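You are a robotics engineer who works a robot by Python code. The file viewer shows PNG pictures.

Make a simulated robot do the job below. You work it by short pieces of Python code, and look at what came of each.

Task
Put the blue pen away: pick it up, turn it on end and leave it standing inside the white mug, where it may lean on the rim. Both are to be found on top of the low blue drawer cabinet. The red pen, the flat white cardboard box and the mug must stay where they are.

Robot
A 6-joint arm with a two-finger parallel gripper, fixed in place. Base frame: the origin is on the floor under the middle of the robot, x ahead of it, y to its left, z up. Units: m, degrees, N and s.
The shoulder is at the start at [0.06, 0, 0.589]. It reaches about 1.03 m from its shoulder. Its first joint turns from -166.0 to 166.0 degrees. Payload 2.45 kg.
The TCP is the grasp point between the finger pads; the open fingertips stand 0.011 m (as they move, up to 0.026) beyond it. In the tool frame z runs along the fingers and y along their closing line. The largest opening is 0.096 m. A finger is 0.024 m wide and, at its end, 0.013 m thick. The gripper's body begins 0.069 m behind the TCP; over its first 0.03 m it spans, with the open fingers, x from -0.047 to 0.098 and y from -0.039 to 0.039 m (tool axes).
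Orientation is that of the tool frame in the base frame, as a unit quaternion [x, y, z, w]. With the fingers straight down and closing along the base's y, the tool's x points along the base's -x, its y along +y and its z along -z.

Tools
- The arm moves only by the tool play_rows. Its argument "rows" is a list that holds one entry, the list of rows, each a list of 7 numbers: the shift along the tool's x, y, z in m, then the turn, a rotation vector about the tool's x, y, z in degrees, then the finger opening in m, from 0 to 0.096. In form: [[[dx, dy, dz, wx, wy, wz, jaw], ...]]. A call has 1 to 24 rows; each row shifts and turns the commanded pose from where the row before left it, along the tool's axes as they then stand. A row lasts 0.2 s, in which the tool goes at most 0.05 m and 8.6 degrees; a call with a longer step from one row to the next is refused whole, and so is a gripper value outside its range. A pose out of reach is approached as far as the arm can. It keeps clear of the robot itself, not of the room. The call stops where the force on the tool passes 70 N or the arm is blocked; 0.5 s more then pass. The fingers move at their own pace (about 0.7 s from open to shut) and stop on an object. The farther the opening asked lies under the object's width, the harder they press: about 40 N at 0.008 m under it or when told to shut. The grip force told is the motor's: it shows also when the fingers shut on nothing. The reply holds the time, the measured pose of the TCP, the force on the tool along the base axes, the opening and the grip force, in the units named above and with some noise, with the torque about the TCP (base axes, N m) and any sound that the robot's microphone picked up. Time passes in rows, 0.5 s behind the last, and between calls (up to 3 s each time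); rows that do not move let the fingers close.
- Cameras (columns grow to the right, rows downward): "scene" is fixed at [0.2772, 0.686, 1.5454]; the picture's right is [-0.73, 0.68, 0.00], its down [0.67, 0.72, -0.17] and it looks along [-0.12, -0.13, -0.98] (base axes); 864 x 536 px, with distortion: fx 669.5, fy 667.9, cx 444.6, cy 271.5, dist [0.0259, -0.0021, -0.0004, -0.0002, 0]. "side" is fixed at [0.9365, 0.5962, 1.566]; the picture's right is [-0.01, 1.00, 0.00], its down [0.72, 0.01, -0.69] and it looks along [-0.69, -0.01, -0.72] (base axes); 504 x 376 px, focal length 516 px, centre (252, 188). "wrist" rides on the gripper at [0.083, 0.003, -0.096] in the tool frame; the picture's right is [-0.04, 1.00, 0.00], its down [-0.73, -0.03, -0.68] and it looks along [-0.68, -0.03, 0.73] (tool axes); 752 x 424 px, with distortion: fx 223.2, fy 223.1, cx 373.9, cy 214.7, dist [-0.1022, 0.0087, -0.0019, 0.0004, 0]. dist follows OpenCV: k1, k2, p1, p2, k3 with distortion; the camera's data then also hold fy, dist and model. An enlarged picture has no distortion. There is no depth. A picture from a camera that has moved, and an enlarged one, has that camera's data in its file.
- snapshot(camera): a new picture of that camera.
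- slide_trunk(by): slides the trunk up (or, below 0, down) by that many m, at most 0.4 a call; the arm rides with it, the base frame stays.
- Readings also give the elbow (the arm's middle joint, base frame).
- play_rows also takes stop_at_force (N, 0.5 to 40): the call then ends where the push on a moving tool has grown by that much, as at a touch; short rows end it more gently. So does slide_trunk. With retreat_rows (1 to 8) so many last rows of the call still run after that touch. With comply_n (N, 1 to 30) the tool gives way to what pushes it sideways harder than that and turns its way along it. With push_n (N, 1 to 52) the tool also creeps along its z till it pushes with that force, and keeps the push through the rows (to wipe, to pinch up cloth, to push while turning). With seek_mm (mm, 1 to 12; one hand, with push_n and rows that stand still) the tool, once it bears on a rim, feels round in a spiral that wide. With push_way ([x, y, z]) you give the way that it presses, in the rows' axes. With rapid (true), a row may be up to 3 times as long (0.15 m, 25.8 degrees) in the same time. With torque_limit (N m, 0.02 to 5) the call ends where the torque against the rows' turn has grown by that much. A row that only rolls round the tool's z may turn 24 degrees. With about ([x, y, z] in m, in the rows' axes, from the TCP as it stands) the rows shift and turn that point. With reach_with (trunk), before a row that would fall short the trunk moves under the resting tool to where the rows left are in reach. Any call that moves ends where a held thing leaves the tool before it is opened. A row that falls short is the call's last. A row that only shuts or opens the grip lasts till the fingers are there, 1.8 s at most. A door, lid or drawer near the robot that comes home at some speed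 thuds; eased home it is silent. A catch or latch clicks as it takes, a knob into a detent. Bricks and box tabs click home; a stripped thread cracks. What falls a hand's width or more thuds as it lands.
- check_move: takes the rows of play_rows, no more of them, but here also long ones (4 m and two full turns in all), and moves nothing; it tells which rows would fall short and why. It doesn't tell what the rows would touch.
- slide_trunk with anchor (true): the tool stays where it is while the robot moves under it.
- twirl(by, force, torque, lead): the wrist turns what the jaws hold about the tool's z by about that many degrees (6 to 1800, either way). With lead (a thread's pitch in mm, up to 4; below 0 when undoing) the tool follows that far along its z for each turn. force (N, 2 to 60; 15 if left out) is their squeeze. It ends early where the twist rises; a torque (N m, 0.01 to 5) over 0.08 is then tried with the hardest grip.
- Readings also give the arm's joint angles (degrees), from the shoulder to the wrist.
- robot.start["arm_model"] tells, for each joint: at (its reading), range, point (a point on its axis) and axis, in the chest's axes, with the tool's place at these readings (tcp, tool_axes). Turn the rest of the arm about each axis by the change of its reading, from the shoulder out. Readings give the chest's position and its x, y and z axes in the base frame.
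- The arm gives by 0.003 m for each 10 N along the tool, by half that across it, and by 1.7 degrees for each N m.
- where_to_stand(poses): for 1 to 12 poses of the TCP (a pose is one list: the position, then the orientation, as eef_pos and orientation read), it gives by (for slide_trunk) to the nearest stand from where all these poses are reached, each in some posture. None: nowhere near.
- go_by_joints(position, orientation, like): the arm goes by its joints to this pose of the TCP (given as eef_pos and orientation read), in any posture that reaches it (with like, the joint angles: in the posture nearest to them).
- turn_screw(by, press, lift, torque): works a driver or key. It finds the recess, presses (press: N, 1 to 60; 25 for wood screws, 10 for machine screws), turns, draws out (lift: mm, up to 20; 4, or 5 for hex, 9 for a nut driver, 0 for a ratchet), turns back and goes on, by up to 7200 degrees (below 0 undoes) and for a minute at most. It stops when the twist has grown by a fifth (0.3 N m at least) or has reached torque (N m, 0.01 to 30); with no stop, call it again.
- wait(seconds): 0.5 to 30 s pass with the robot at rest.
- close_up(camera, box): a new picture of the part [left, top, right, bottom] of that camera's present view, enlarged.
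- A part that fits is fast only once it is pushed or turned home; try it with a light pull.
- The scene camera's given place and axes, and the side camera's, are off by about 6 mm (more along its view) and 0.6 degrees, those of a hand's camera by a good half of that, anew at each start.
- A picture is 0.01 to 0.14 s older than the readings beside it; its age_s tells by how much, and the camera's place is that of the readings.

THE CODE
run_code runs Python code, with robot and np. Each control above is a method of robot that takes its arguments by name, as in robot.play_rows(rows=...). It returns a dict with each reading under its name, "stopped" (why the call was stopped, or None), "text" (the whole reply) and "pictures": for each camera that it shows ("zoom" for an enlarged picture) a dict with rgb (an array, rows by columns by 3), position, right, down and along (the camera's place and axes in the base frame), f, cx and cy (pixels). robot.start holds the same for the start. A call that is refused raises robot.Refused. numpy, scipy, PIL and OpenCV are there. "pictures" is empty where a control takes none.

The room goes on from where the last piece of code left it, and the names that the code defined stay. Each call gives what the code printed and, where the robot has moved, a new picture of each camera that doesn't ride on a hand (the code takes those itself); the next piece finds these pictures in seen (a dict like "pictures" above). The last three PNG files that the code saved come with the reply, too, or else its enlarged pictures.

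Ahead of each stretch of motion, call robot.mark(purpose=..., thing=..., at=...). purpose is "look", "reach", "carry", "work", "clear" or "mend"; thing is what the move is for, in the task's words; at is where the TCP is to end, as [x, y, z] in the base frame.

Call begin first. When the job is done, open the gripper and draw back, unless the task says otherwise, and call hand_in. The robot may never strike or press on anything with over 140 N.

Request:
begin()

```text
The code runs in /workdir/runs/start0.
t: 0.0
eef_pos: [-0.0585, 0.4755, 0.8166]
orientation: [0.001, 1.0, 0.0, 0.0]
force: [-0.5, -0.4, 0.2]
moment: [0.0, 0.01, -0.05]
gripper_width: 0.0961
finger_force: 0.0
joint angles: [-104.0, 9.3, 0.0, 79.8, 0.0, 90.9, 104.0]
elbow: [0.034, 0.1042, 0.992]
trunk travel left (down, up): [-0.124, 0.026]
chest position: [-0.0006, 0.0002, 0.5891]
chest axes: [[1.0, 0.0, 0.0], [0.0, 1.0, -0.0003], [0.0, 0.0003, 1.0]]
at 0 s; pictures: scene, side
```

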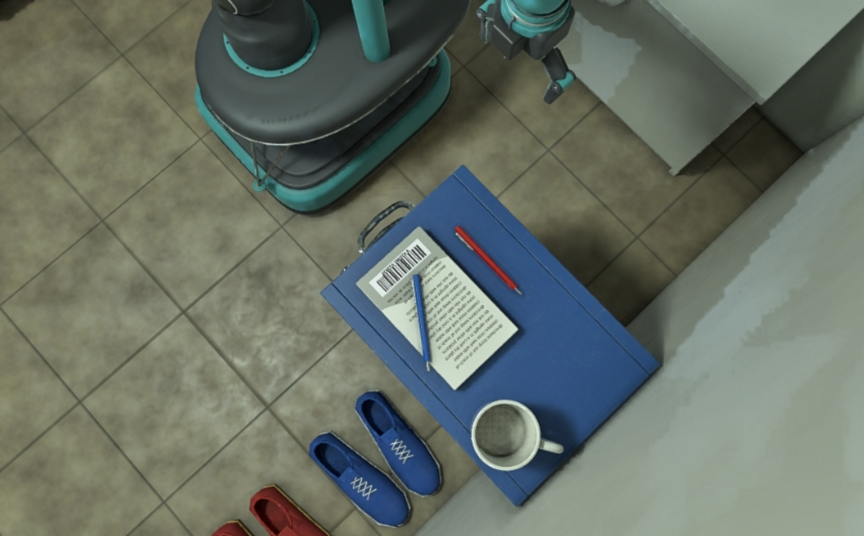

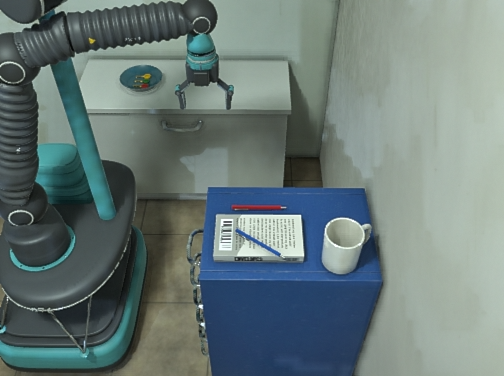

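```python
import json
print({k:v for k,v in robot.start.items() if k not in('pictures',)})
for c,p in robot.start['pictures'].items():
    print(c,{k:v for k,v in p.items() if k!='rgb'})
z1=robot.close_up(camera='scene',box=[340,210,540,410])
z2=robot.close_up(camera='side',box=[200,180,390,290])
z3=robot.close_up(camera='scene',box=[450,380,590,490])
for z in (z1,z2,z3):
    print({k:(v if k!='rgb' else v.shape) for k,v in z['pictures']['zoom'].items()})
```

```text
{'stopped': None, 'text': 't: 0.0\neef_pos: [-0.0585, 0.4755, 0.8166]\norientation: [0.001, 1.0, 0.0, 0.0]\nforce: [-0.5, -0.4, 0.2]\nmoment: [0.0, 0.01, -0.05]\ngripper_width: 0.0961\nfinger_force: 0.0\njoint angles: [-104.0, 9.3, 0.0, 79.8, 0.0, 90.9, 104.0]\nelbow: [0.034, 0.1042, 0.992]\ntrunk travel left (down, up): [-0.124, 0.026]\nchest position: [-0.0006, 0.0002, 0.5891]\nchest axes: [[1.0, 0.0, 0.0], [0.0, 1.0, -0.0003], [0.0, 0.0003, 1.0]]', 't': 0.0, 'eef_pos': [-0.0585, 0.4755, 0.8166], 'orientation': [0.001, 1.0, 0.0, 0.0], 'force': [-0.5, -0.4, 0.2], 'moment': [0.0, 0.01, -0.05], 'gripper_width': 0.0961, 'finger_force': 0.0, 'joint angles': [-104.0, 9.3, 0.0, 79.8, 0.0, 90.9, 104.0], 'elbow': [0.034, 0.1042, 0.992], 'trunk travel left (down, up)': [-0.124, 0.026], 'chest position': [-0.0006, 0.0002, 0.5891], 'chest axes': [[1.0, 0.0, 0.0], [0.0, 1.0, -0.0003], [0.0, 0.0003, 1.0]], 'arm_model': {'at': [-103.98, 9.28, 0.0, 79.84, 0.0, 90.87, 103.98], 'range': [[-164.0, 164.0], [-84.0, 118.0], [0.0, 0.0], [2.0, 147.0], [-164.0, 164.0], [-115.0, 115.0], [-172.0, 172.0]], 'point': [[0.06, -0.0001, -0.1749], [0.06, -0.0002, 0.0001], [0.0552, 0.0193, 0.1232], [0.0343, 0.1032, 0.4042], [0.0048, 0.2218, 0.4462], [-0.0583, 0.4751, 0.4503], [-0.0583, 0.4752, 0.3803]], 'axis': [[0.0, 0.0003, -1.0], [-0.9704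, -0.2415, 0.0], [0.0, 0.0, 0.0], [-0.9704, -0.2415, 0.0], [-0.2415, 0.9703, 0.0157], [-0.9704, -0.2415, 0.0], [-0.0001, 0.0006, -1.0]], 'slides': [False, False, False, False, False, False, False], 'tcp': [-0.0583, 0.4753, 0.2287], 'tool_axes': [[-1.0, 0.0001, 0.0001], [0.0001, 1.0, 0.0006], [-0.0001, 0.0006, -1.0]]}}
scene {'position': array([0.2772, 0.686 , 1.5454]), 'right': array([-0.7304,  0.683 ,  0.    ]), 'down': array([ 0.6725,  0.7192, -0.1746]), 'along': array([-0.1193, -0.1276, -0.9846]), 'f': 669.5, 'cx': 444.6, 'cy': 271.5, 'fy': 667.9, 'dist': array([ 0.0259, -0.0021, -0.0004, -0.0002,  0.    ]), 'model': 'radial', 'age_s': 0.099}
wrist {'position': array([-0.1429,  0.4791,  0.9124]), 'right': array([ 3.910e-02,  9.992e-01, -5.000e-04]), 'down': array([ 0.733 , -0.0283,  0.6796]), 'along': array([ 0.6791, -0.027 , -0.7336]), 'f': 223.2, 'cx': 373.9, 'cy': 214.7, 'fy': 223.1, 'dist': array([-0.1022,  0.0087, -0.0019,  0.0004,  0.    ]), 'model': 'radial', 'age_s': 0.023}
side {'position': array([0.9365, 0.5962, 1.566 ]), 'right': array([-0.0111,  0.9999,  0.    ]), 'down': array([ 0.7233,  0.008 , -0.6905]), 'along': array([-0.6904, -0.0077, -0.7233]), 'f': 516.5, 'cx': 252.0, 'cy': 188.0, 'age_s': 0.079}
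{'position': array([0.2772, 0.686 , 1.5454]), 'right': array([-0.7304,  0.683 ,  0.    ]), 'down': array([ 0.6725,  0.7192, -0.1746]), 'along': array([-0.1193, -0.1276, -0.9846]), 'f': 1796.6, 'cx': 444.2, 'cy': 165.3, 'age_s': 0.099, 'rgb': (538, 864, 3)}
{'position': array([0.9365, 0.5962, 1.566 ]), 'right': array([-0.0111,  0.9999,  0.    ]), 'down': array([ 0.7233,  0.008 , -0.6905]), 'along': array([-0.6904, -0.0077, -0.7233]), 'f': 1370.2, 'cx': 137.9, 'cy': 63.3, 'age_s': 0.079, 'rgb': (376, 504, 3)}
{'position': array([0.2772, 0.686 , 1.5454]), 'right': array([-0.7304,  0.683 ,  0.    ]), 'down': array([ 0.6725,  0.7192, -0.1746]), 'along': array([-0.1193, -0.1276, -0.9846]), 'f': 3276.4, 'cx': 63.5, 'cy': -531.7, 'age_s': 0.099, 'rgb': (538, 864, 3)}
at 0 s; pictures: 002_zoom.png, 003_zoom.png, 004_zoom.png
```

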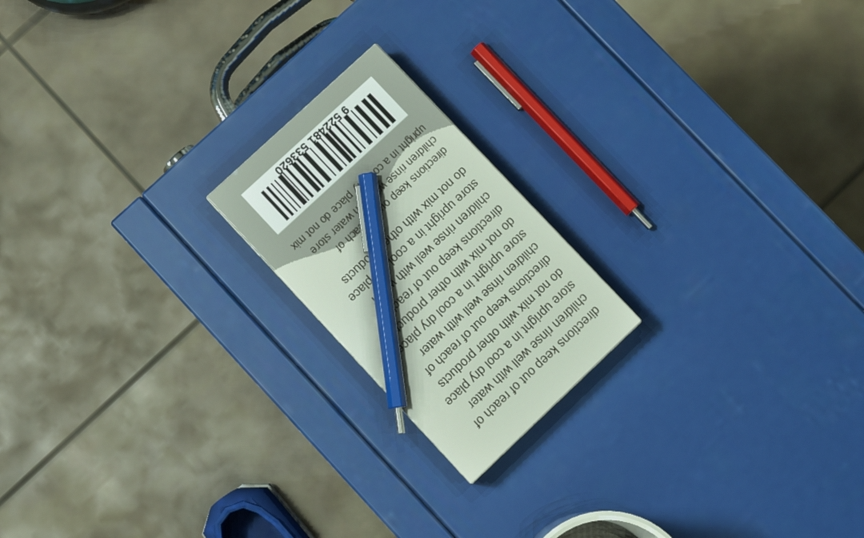

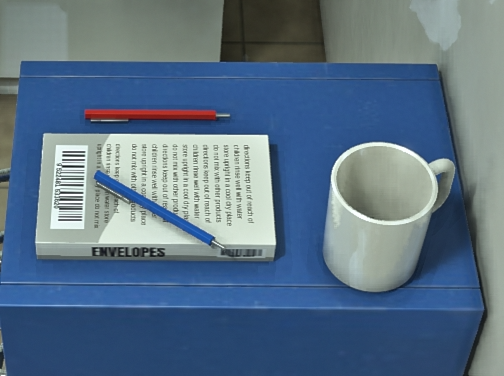

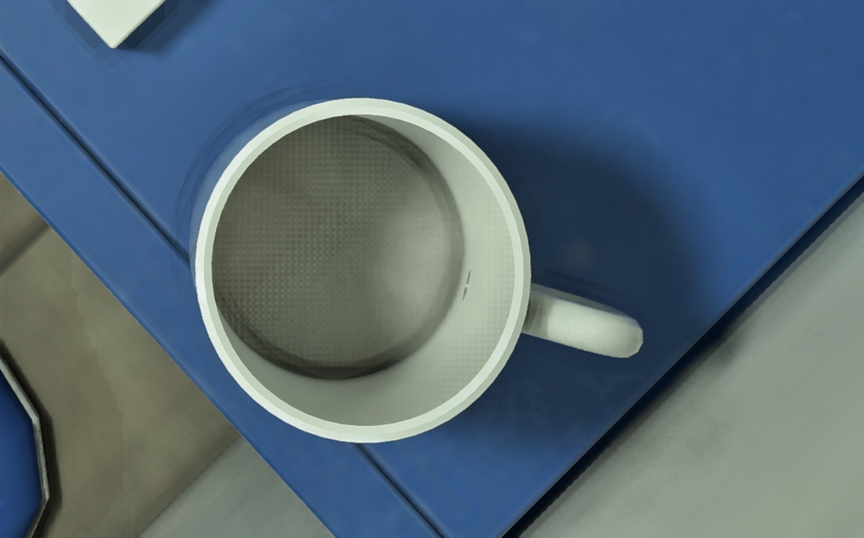

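```python
import cv2
from PIL import Image
from scipy.spatial.transform import Rotation as R
def ray(p,u,v):
    fy=p.get('fy',p['f'])
    if 'dist' in p:
        K=np.array([[p['f'],0,p['cx']],[0,fy,p['cy']],[0,0,1]])
        x,y=cv2.undistortPointsIter(np.array([[[u,v]]],float),K,np.array(p['dist'],float),None,None,(3,100,1e-9))[0,0]
    else:
        x,y=(u-p['cx'])/p['f'],(v-p['cy'])/fy
    d=x*np.array(p['right'])+y*np.array(p['down'])+np.array(p['along'])
    return np.array(p['position']),d/np.linalg.norm(d)
def tri(*rs):
    A=np.zeros((3,3));b=np.zeros(3)
    for o,d in rs:
        M=np.eye(3)-np.outer(d,d);A+=M;b+=M@o
    x=np.linalg.solve(A,b)
    return x,[float(np.linalg.norm((np.eye(3)-np.outer(d,d))@(x-o))) for o,d in rs]
def onz(r,z):
    o,d=r; return o+d*(z-o[2])/d[2]
def proj(p,X):
    X=np.atleast_2d(X)-np.array(p['position'])
    c=np.stack([X@p['right'],X@p['down'],X@p['along']],1)
    K=np.array([[p['f'],0,p['cx']],[0,p.get('fy',p['f']),p['cy']],[0,0,1]])
    uv,_=cv2.projectPoints(c,np.zeros(3),np.zeros(3),K,np.array(p.get('dist',np.zeros(5)),float))
    return uv[:,0]
np.set_printoptions(precision=4,suppress=True)
A=z1['pictures']['zoom'];B=z2['pictures']['zoom'];C=z3['pictures']['zoom']
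pts={'pen_back':((369,175),(97,175)),'pen_tip':((402,432),(224,248)),'pen_bodyend':((397,407),(212,241)),
'red_back':((479,47),(85,114)),'red_tip':((651,227),(230,116)),
'box1':((376,44),(43,134)),'box2':((207,197),(35,242)),'box3':((471,483),(276,245)),'box4':((641,320),(268,135))}
for k,(a,b) in pts.items():
    print(k,*tri(ray(A,*a),ray(B,*b)))
print('mug',tri(ray(C,363,270),ray(B,385,182)))
S=robot.start['pictures']['scene'];D=robot.start['pictures']['side'];W=robot.start['pictures']['wrist']
for k,(a,b) in {'c1':((462,165),(208,187)),'c2':((320,292),(199,279)),'c3':((519,506),(383,281)),'c4':((660,365),(364,188))}.items():
    print(k,*tri(ray(S,*a),ray(D,*b)))
z4=robot.close_up(camera='side',box=[228,215,298,270])
z5=robot.close_up(camera='side',box=[305,208,395,280])
Image.fromarray(W['rgb']).resize((1504,848),Image.LANCZOS).save('w0.png')
Image.fromarray(z4['pictures']['zoom']['rgb']).resize((1008,752),Image.LANCZOS).save('z4.png')
Image.fromarray(z5['pictures']['zoom']['rgb']).resize((1008,752),Image.LANCZOS).save('z5.png')
```

```text
pen_back [0.2009 0.5511 0.6581] [0.002193415418800866, 0.0021934154188008185]
pen_tip [0.2755 0.6562 0.6576] [0.0026040413030855307, 0.0026040413030854084]
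pen_bodyend [0.2692 0.6461 0.6584] [0.0030679195476487585, 0.003067919547648896]
red_back [0.1113 0.5369 0.635 ] [0.0021683859370034276, 0.0021683859370035144]
red_tip [0.112  0.6671 0.6347] [0.00345515795250589, 0.003455157952506117]
box1 [0.152  0.5025 0.6539] [0.0017049753504929175, 0.0017049753504928362]
box2 [0.2675 0.5025 0.6526] [0.001888019985621696, 0.0018880199856217209]
box3 [0.2678 0.6982 0.6518] [0.0036449740861480705, 0.003644974086148072]
box4 [0.1518 0.6978 0.6549] [0.0036529759461184953, 0.003652975946118133]
mug (array([0.2606, 0.7783, 0.7257]), [0.003867256766395579, 0.003867256766395597])
c1 [0.0439 0.4743 0.634 ] [0.0020333064908309687, 0.002033306490830827]
c2 [0.3119 0.4729 0.6278] [0.002399059981658298, 0.0023990599816582727]
c3 [0.309  0.8672 0.6213] [0.004556501790164955, 0.004556501790165155]
c4 [0.0426 0.8628 0.6327] [0.003154578682852798, 0.003154578682852435]
at 0 s; pictures: w0.png, z4.png, z5.png
```

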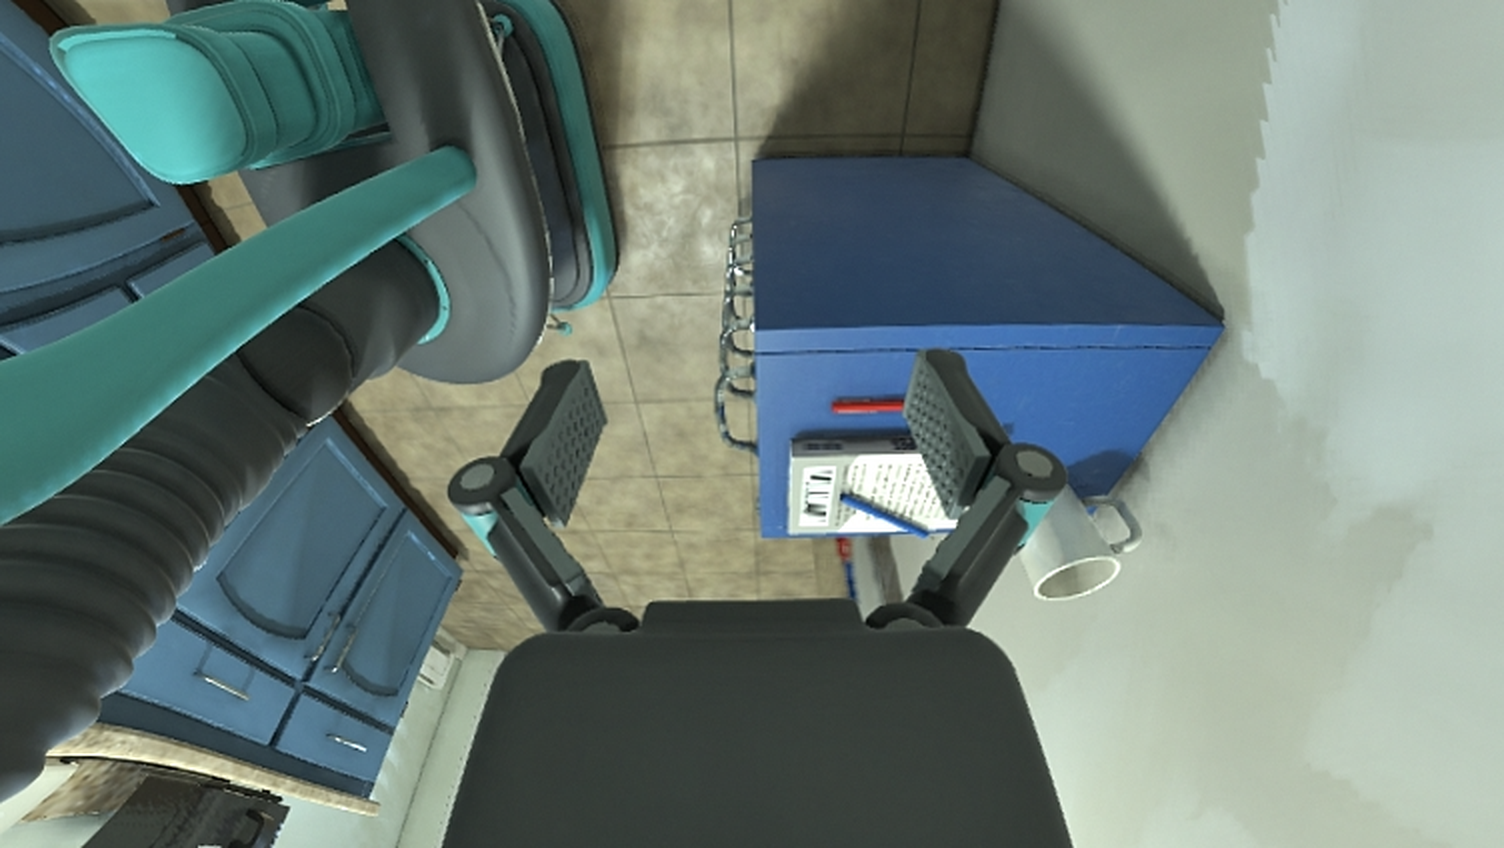

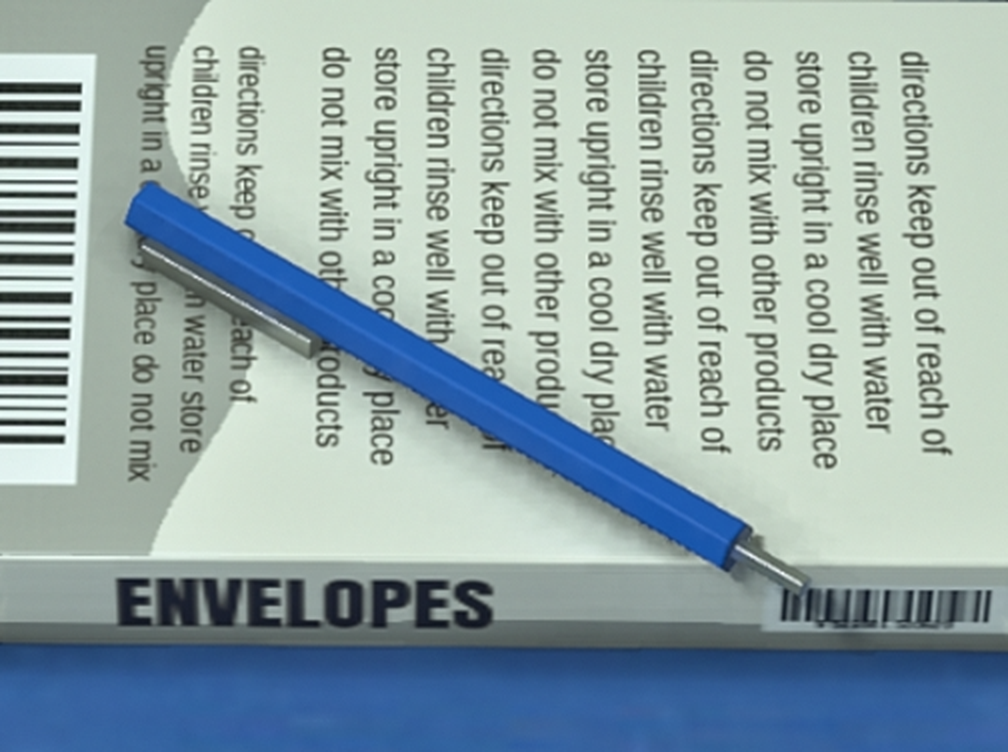

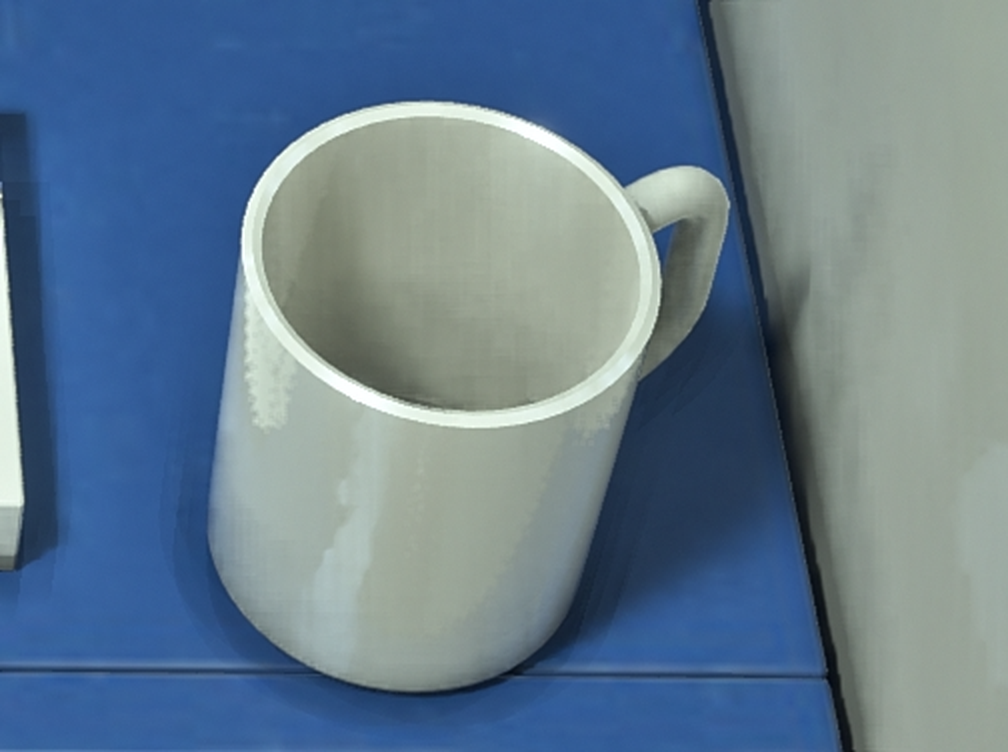

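```python
z6=robot.close_up(camera='side',box=[160,50,250,120])
z7=robot.close_up(camera='wrist',box=[370,150,590,310])
z8=robot.close_up(camera='scene',box=[385,265,460,380])
Image.fromarray(z6['pictures']['zoom']['rgb']).resize((1008,752),Image.LANCZOS).save('z6.png')
Image.fromarray(z7['pictures']['zoom']['rgb']).resize((1504,848),Image.LANCZOS).save('z7.png')
Image.fromarray(z8['pictures']['zoom']['rgb']).resize((1728,1076),Image.LANCZOS).save('z8.png')
for z in (z6,z7,z8):
    print({k:(v if k!='rgb' else v.shape) for k,v in z['pictures']['zoom'].items()})
```

```text
{'position': array([0.9365, 0.5962, 1.566 ]), 'right': array([-0.0111,  0.9999,  0.    ]), 'down': array([ 0.7233,  0.008 , -0.6905]), 'along': array([-0.6904, -0.0077, -0.7233]), 'f': 2774.5, 'cx': 504.5, 'cy': 741.3, 'age_s': 0.079, 'rgb': (376, 504, 3)}
{'position': array([-0.1429,  0.4791,  0.9124]), 'right': array([ 0.0391,  0.9992, -0.0005]), 'down': array([ 0.733 , -0.0283,  0.6796]), 'along': array([ 0.6791, -0.027 , -0.7336]), 'f': 511.7, 'cx': 94.5, 'cy': 166.5, 'age_s': 0.023, 'rgb': (421, 752, 3)}
{'position': array([0.2772, 0.686 , 1.5454]), 'right': array([-0.7304,  0.683 ,  0.    ]), 'down': array([ 0.6725,  0.7192, -0.1746]), 'along': array([-0.1193, -0.1276, -0.9846]), 'f': 3123.0, 'cx': 535.0, 'cy': 30.4, 'age_s': 0.099, 'rgb': (538, 864, 3)}
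at 0 s; pictures: z6.png, z7.png, z8.png
```

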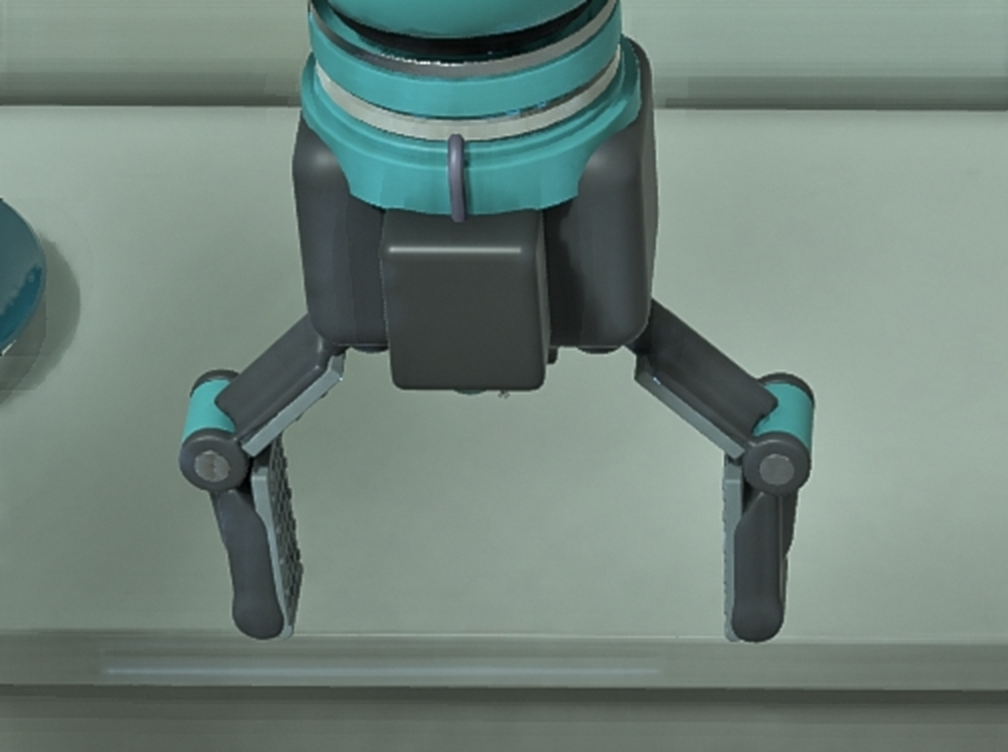

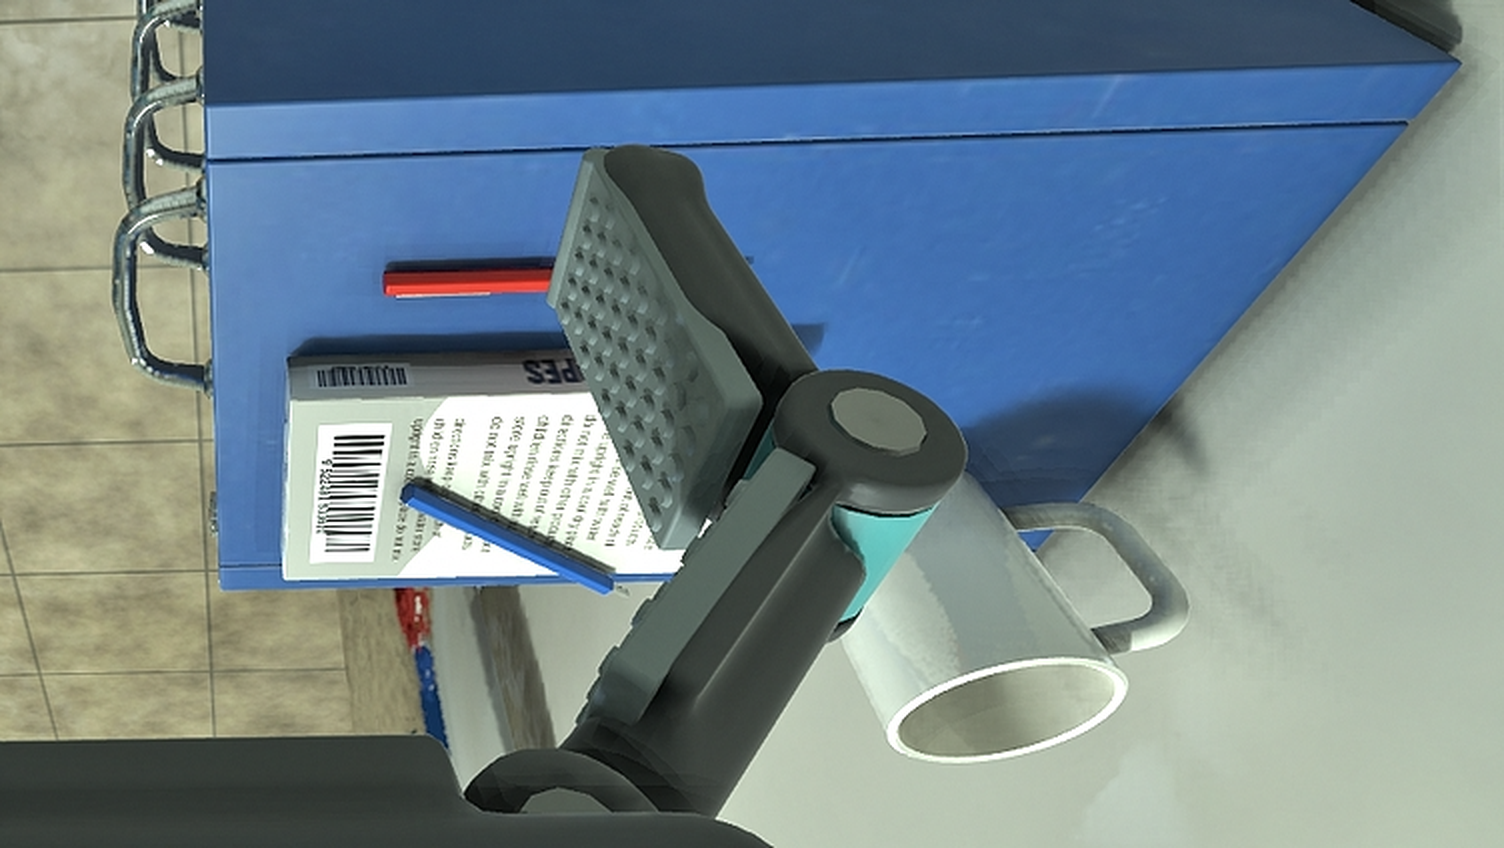

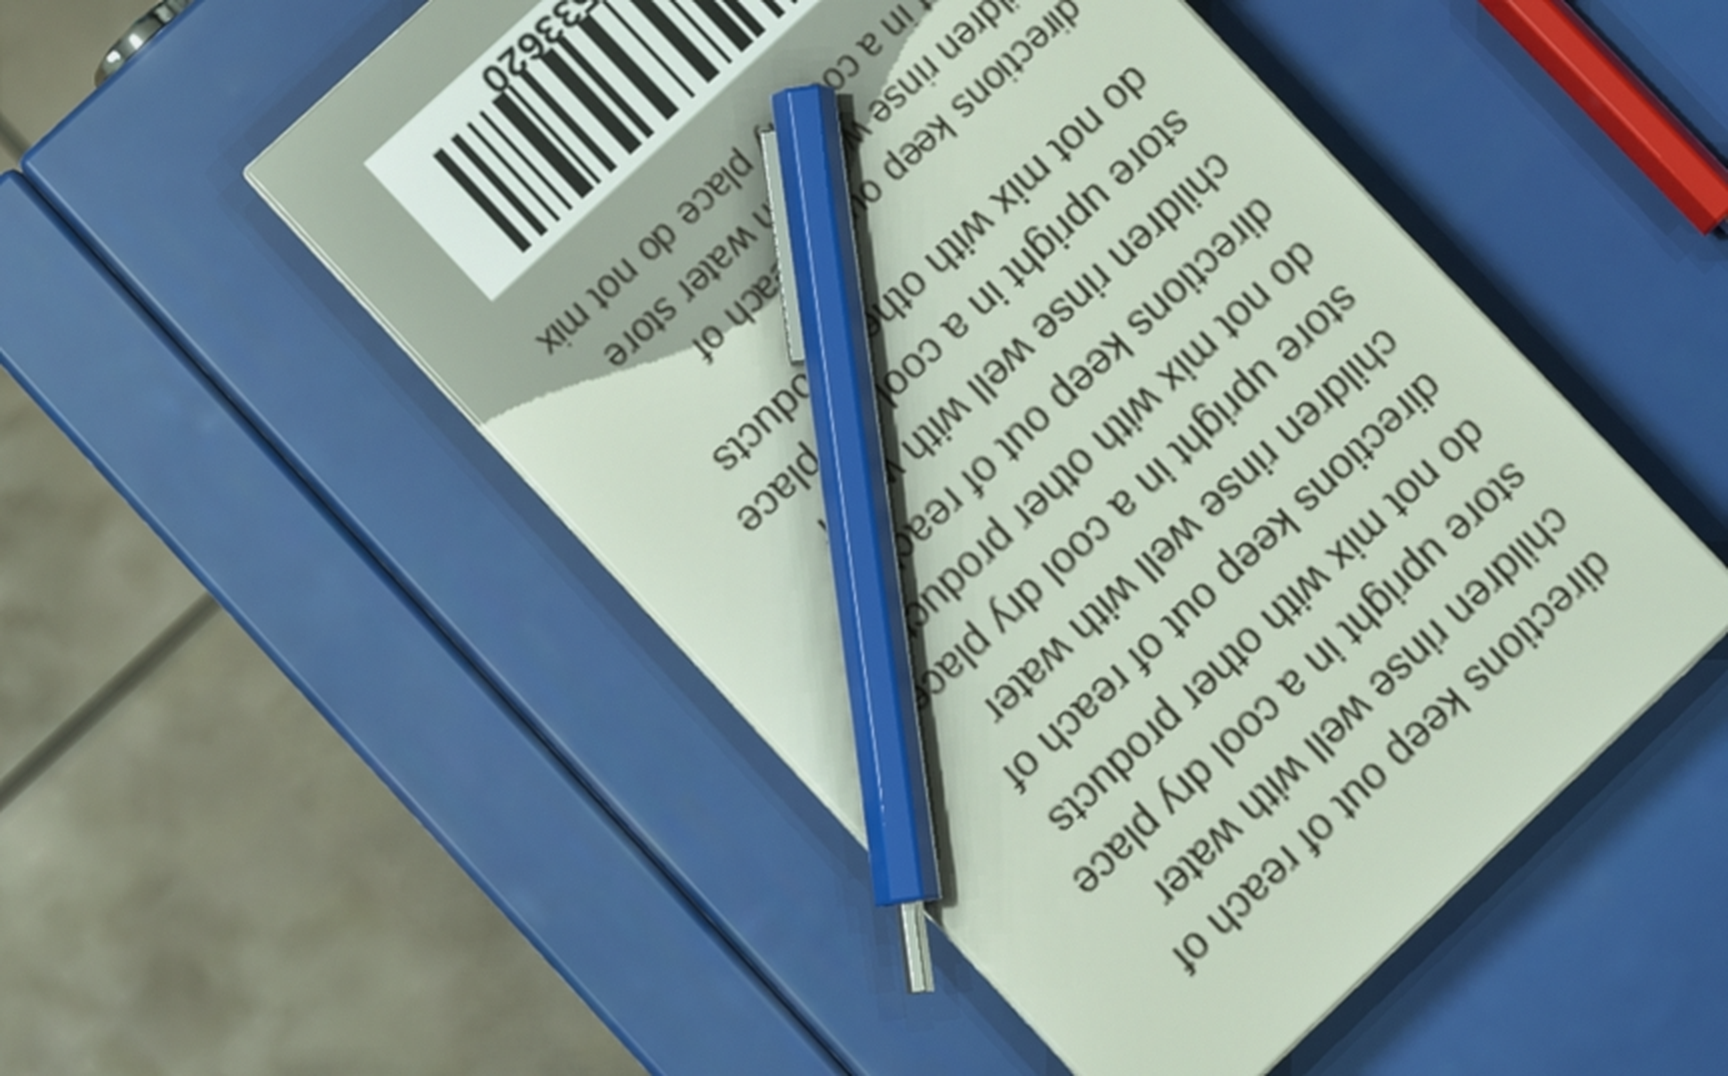

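```python
from scipy.optimize import least_squares
Z4=z4['pictures']['zoom'];Z5=z5['pictures']['zoom'];Z6=z6['pictures']['zoom'];Z7=z7['pictures']['zoom'];Z8=z8['pictures']['zoom']
h=lambda u,v:((u+.5)/2-.5,(v+.5)/2-.5)
h7=lambda u,v:((u+.5)/2-.5,(v+.5)*421/848-.5)
obs={ # name: list of (cam, pic, uv)
'pen_back':[('scene',Z8,h(804,92)),('side',Z4,h(137,205)),('wrist',Z7,h7(407,491))],
'pen_end':[('scene',Z8,h(907,903)),('side',Z4,h(738,547)),('wrist',Z7,h7(610,585))],
'pen_tip':[('scene',Z8,h(922,992)),('side',Z4,h(806,586))],
'box1':[('scene',A,(376,44)),('side',B,(43,134)),('wrist',Z7,h7(289,400))],
'box2':[('scene',Z8,h(244,173)),('side',B,(35,242)),('wrist',Z7,h7(283,579))],
'box3':[('scene',A,(471,483)),('side',B,(276,245))],
'box4':[('scene',A,(641,320)),('side',B,(268,135))],
'c1':[('scene',S,(462,165)),('side',B,(21,61)),('wrist',Z7,h7(204,107))],
'c2':[('scene',A,(111,222)),('side',D,(199,279)),('wrist',Z7,h7(220,590))],
'c3':[('scene',S,(519,506)),('side',B,(485,309))],
'c4':[('scene',S,(660,365)),('side',B,(438,64)),('wrist',Z7,h7(1461,61))],
'mug':[('scene',C,(363,270)),('side',Z5,h(451,264)),('wrist',Z7,h7(1007,709))],
'red_back':[('scene',A,(479,47)),('side',B,(85,114)),('wrist',Z7,h7(385,283))],
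}
def pert(p,d):
    q=dict(p);r=R.from_rotvec(d[3:]);q['position']=np.array(p['position'])+d[:3]
    for k in('right','down','along'):q[k]=r.apply(p[k])
    return q
names=list(obs)
X0=np.array([tri(*[ray(p,*uv) for c,p,uv in obs[n]])[0] for n in names])
ci={'scene':0,'side':1,'wrist':2}
def res(x):
    d=x[:18].reshape(3,6);X=dict(zip(names,x[18:].reshape(-1,3)));r=[]
    for n in names:
        for c,p,uv in obs[n]:
            q=pert(p,d[ci[c]]);dist=np.linalg.norm(X[n]-q['position'])
            r+=list((proj(q,X[n])[0]-uv)/p['f']*dist/0.0008)
    for i,(sp,sr) in enumerate([(.005,.4),(.005,.4),(.0025,.25)]):
        r+=list(d[i,:3]/sp)+list(np.degrees(d[i,3:])/sr)
    for g in(['box1','box2','box3','box4'],['c1','c2','c3','c4'],['pen_back','pen_end','pen_tip']):
        zs=np.array([X[n][2] for n in g]);r+=list((zs-zs.mean())/0.0003)
    r.append((X['pen_back'][2]-X['box1'][2]-0.0039)/0.0005)
    return np.array(r)
sol=least_squares(res,np.r_[np.zeros(18),X0.ravel()],x_scale=0.001)
dcam=sol.x[:18].reshape(3,6);X=dict(zip(names,sol.x[18:].reshape(-1,3)))
print(sol.cost,dcam[:,:3],np.degrees(dcam[:,3:]))
for n in names:print(n,X[n])
u=X['pen_end']-X['pen_back'];print(np.linalg.norm(u),np.degrees(np.arctan2(u[1],u[0])))
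u[2]=0;u/=np.linalg.norm(u)

def rows_from(p0,R0,poses):
    rows=[];p=np.array(p0,float);Rc=R0
    for q,Rq,j in poses:
        rows.append([*map(float,Rc.inv().apply(q-p)),*map(float,np.degrees((Rc.inv()*Rq).as_rotvec())),float(j)])
        p=np.array(q,float);Rc=Rq
    return rows
def toolR(hdir,pitch):
    # pitch 0: fingers down, tool x = -hdir ; pitch>0 swings the fingers toward hdir
    a=np.radians(pitch);z=np.sin(a)*hdir-np.cos(a)*np.array([0,0,1.]);x=-np.cos(a)*hdir-np.sin(a)*np.array([0,0,1.])
    return R.from_matrix(np.stack([x,np.cross(z,x),z],1))
def bez(P,t):
    P=[np.array(p,float) for p in P]
    while len(P)>1:P=[(1-t)*a+t*b for a,b in zip(P[:-1],P[1:])]
    return P[0]
def slerp(R0,R1,t):return R0*R.from_rotvec((R0.inv()*R1).as_rotvec()*t)
ease=lambda t:0.5-0.5*np.cos(np.pi*t)
p0=np.array(robot.start['eef_pos']);R0=R.from_quat(robot.start['orientation'])
g=X['pen_back']+u*0.107; g[2]=X['box1'][2]+0.027
Rg=toolR(u,0);pre=g+[0,0,0.04]
print('grasp',g,Rg.as_quat())
N=14
poses=[(bez([p0,p0+[0.15,0.075,0],pre+[-0.02,-0.01,0.07],pre],ease(k/N)),slerp(R0,Rg,ease(k/N)),0.096+(0.032-0.096)*min(1,k/10)) for k in range(1,N+1)]
rows1=rows_from(p0,R0,poses)
print(np.round([[np.linalg.norm(r[:3]),np.linalg.norm(r[3:6])] for r in rows1],3).T)
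Rm=toolR(u,72)
m_hi=X['mug']+[0,0,0.125]; m_lo=X['mug']+[0,0,0.02]
print(robot.check_move(rows=[rows1+rows_from(pre,Rg,[(g,Rg,0.032),(g+[0,0,0.08],Rg,0),(m_hi,Rm,0),(m_lo,Rm,0)])])['text'])
```

```text
11.736414445969547 [[-0.0041  0.0047  0.0068]
 [-0.0024  0.0014 -0.0029]
 [ 0.0016 -0.0015 -0.001 ]] [[ 0.1885  0.0724 -0.147 ]
 [-0.0297 -0.1233  0.028 ]
 [-0.0076  0.2296 -0.1546]]
pen_back [0.1934 0.5527 0.6444]
pen_end [0.263  0.6508 0.6448]
pen_tip [0.2702 0.661  0.6447]
box1 [0.1433 0.504  0.64  ]
box2 [0.2615 0.5041 0.6398]
box3 [0.2621 0.703  0.6399]
box4 [0.143  0.7028 0.6399]
c1 [0.0308 0.4747 0.6143]
c2 [0.3066 0.4745 0.6143]
c3 [0.3047 0.8732 0.6142]
c4 [0.0308 0.8729 0.6143]
mug [0.2542 0.7845 0.7122]
red_back [0.1022 0.5392 0.6204]
0.12027339284653991 54.64445453610408
grasp [0.2554 0.64   0.667 ] [-0.459   0.8884  0.      0.    ]
[[0.006 0.019 0.03  0.039 0.045 0.048 0.047 0.043 0.036 0.028 0.021 0.014
  0.008 0.003]
 [0.686 2.025 3.262 4.335 5.191 5.787 6.093 6.093 5.787 5.191 4.335 3.262
  2.025 0.686]]
every row is in reach
at 0 s; pictures: scene, side
```

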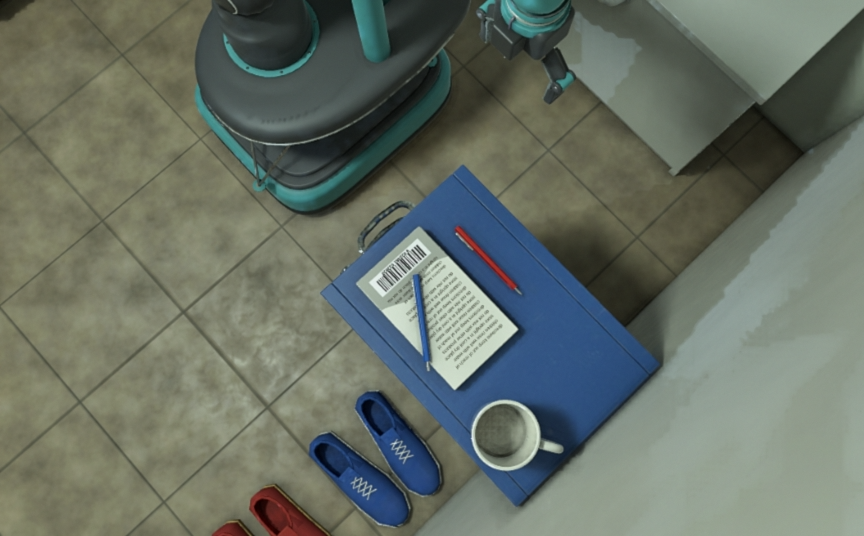

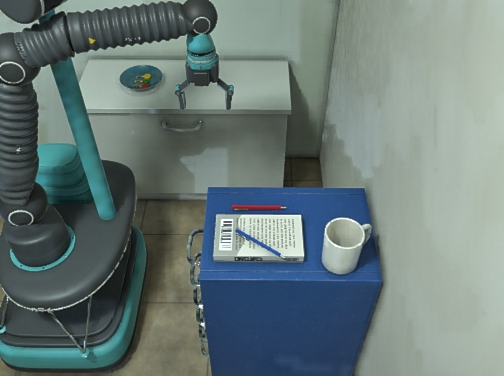

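```python
pre=np.array([g[0],g[1],0.710])
N=15
poses=[(bez([p0,p0+[0.15,0.075,0],pre+[-0.02,-0.01,0.07],pre],ease(k/N)),slerp(R0,Rg,ease(k/N)),0.096+(0.032-0.096)*min(1,k/10)) for k in range(1,N+1)]
rows1=rows_from(p0,R0,poses)
robot.mark(purpose='reach',thing='blue pen',at=[float(v) for v in g])
r1=robot.play_rows(rows=[rows1])
print(r1['text'])
w1=robot.snapshot(camera='wrist');W1=w1['pictures']['wrist']
print({k:v for k,v in W1.items() if k!='rgb'})
zz=robot.close_up(camera='wrist',box=[250,60,510,330]);Z9=zz['pictures']['zoom']
print({k:(v if k!='rgb' else v.shape) for k,v in Z9.items()})
Image.fromarray(W1['rgb']).resize((1504,848),Image.LANCZOS).save('w1.png')
Image.fromarray(Z9['rgb']).resize((Z9['rgb'].shape[1]*2,Z9['rgb'].shape[0]*2),Image.LANCZOS).save('z9.png')
```

```text
t: 3.5
eef_pos: [0.2558, 0.6409, 0.7107]
orientation: [-0.458, 0.889, 0.001, -0.001]
force: [1.1, 0.2, 0.7]
moment: [0.0, -0.02, -0.01]
gripper_width: 0.0323
finger_force: 0.2
joint angles: [-73.0, 37.7, 0.0, 52.4, 0.1, 89.9, 18.5]
elbow: [0.143, 0.2753, 0.8907]
joints allow a turn about the tool's z of: [150.0, -190.0]
trunk travel left (down, up): [-0.124, 0.026]
chest position: [-0.0006, 0.0003, 0.5891]
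chest axes: [[1.0, 0.0, 0.0], [0.0, 1.0, -0.0005], [0.0, 0.0005, 1.0]]
{'position': array([0.2037, 0.575 , 0.807 ]), 'right': array([-0.79  ,  0.6132,  0.0024]), 'down': array([0.4518, 0.5793, 0.6784]), 'along': array([ 0.4146,  0.537 , -0.7347]), 'f': 223.2, 'cx': 373.9, 'cy': 214.7, 'fy': 223.1, 'dist': array([-0.1022,  0.0087, -0.0019,  0.0004,  0.    ]), 'model': 'radial', 'age_s': 0.047}
{'position': array([0.2037, 0.575 , 0.8068]), 'right': array([-0.7899,  0.6132,  0.0024]), 'down': array([0.4518, 0.5793, 0.6784]), 'along': array([ 0.4146,  0.5369, -0.7347]), 'f': 318.4, 'cx': 365.7, 'cy': 242.5, 'age_s': 0.047, 'rgb': (421, 752, 3)}
at 4 s; pictures: scene, side, w1.png, z9.png
```

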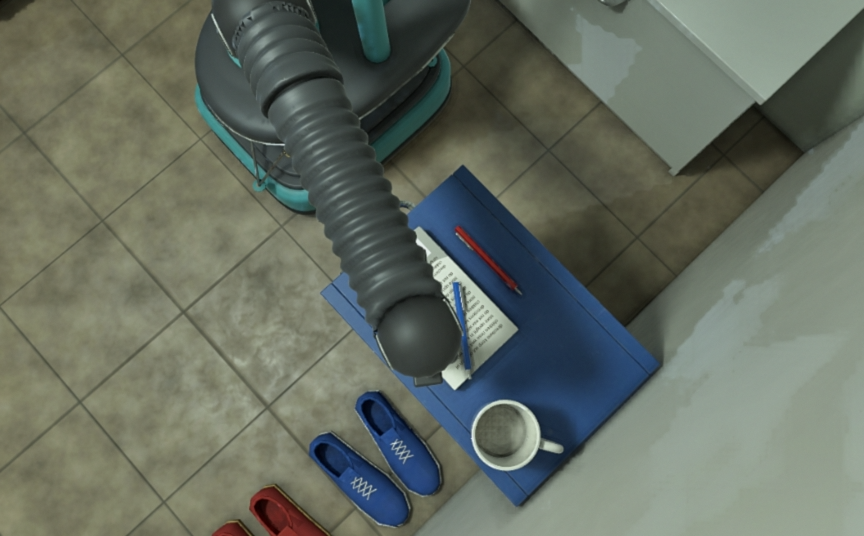

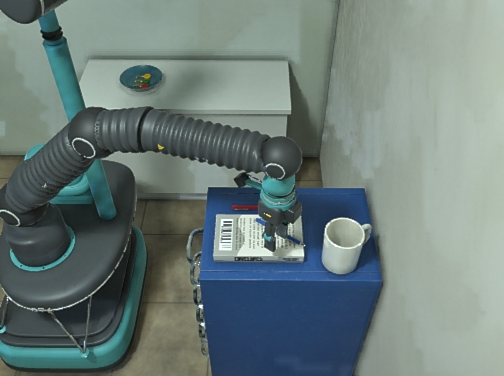

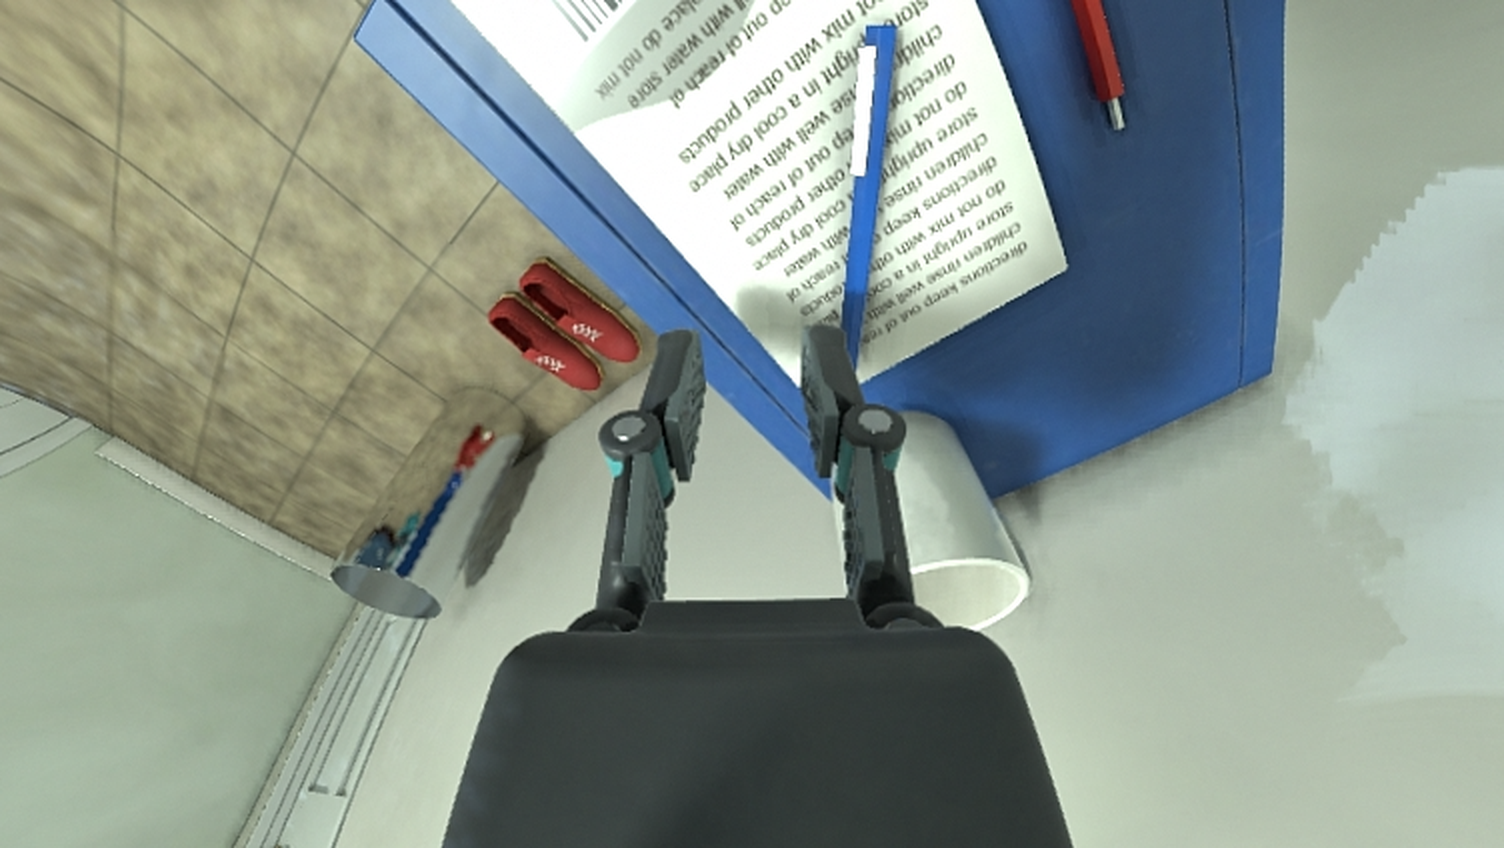

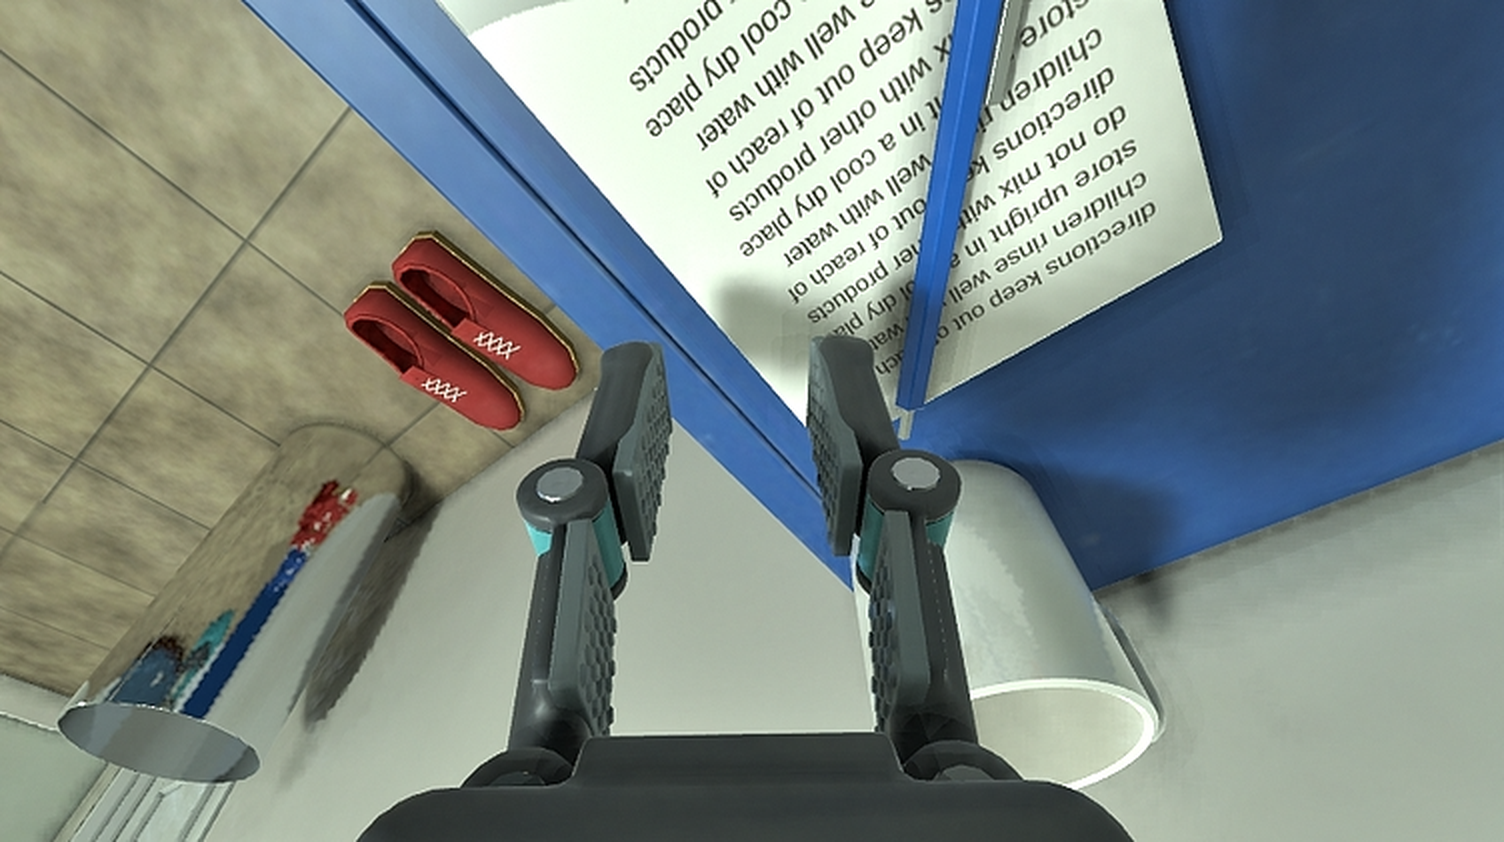

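```python
a=robot.close_up(camera='scene',box=[410,265,520,395]);ZA=a['pictures']['zoom']
w2=robot.snapshot(camera='wrist');W2=w2['pictures']['wrist']
b=robot.close_up(camera='wrist',box=[340,0,560,220]);ZB=b['pictures']['zoom']
print(w2['text'])
for Z in (ZA,ZB):print({k:(v if k!='rgb' else v.shape) for k,v in Z.items()})
up=lambda Z,n:Image.fromarray(Z['rgb']).resize((Z['rgb'].shape[1]*2,Z['rgb'].shape[0]*2),Image.LANCZOS).save(n)
up(ZA,'za.png');up(W2,'w2.png');up(ZB,'zb.png')
```

```text
taken
{'position': array([0.2772, 0.686 , 1.5454]), 'right': array([-0.7304,  0.683 ,  0.    ]), 'down': array([ 0.6725,  0.7192, -0.1746]), 'along': array([-0.1193, -0.1276, -0.9846]), 'f': 2762.6, 'cx': 347.7, 'cy': 26.9, 'age_s': 0.057, 'rgb': (538, 864, 3)}
{'position': array([0.2037, 0.575 , 0.8068]), 'right': array([-0.7899,  0.6132,  0.0024]), 'down': array([0.4518, 0.5793, 0.6784]), 'along': array([ 0.4146,  0.5369, -0.7347]), 'f': 345.6, 'cx': 226.5, 'cy': 410.9, 'age_s': 0.047, 'rgb': (421, 752, 3)}
at 4 s; pictures: za.png, w2.png, zb.png
```

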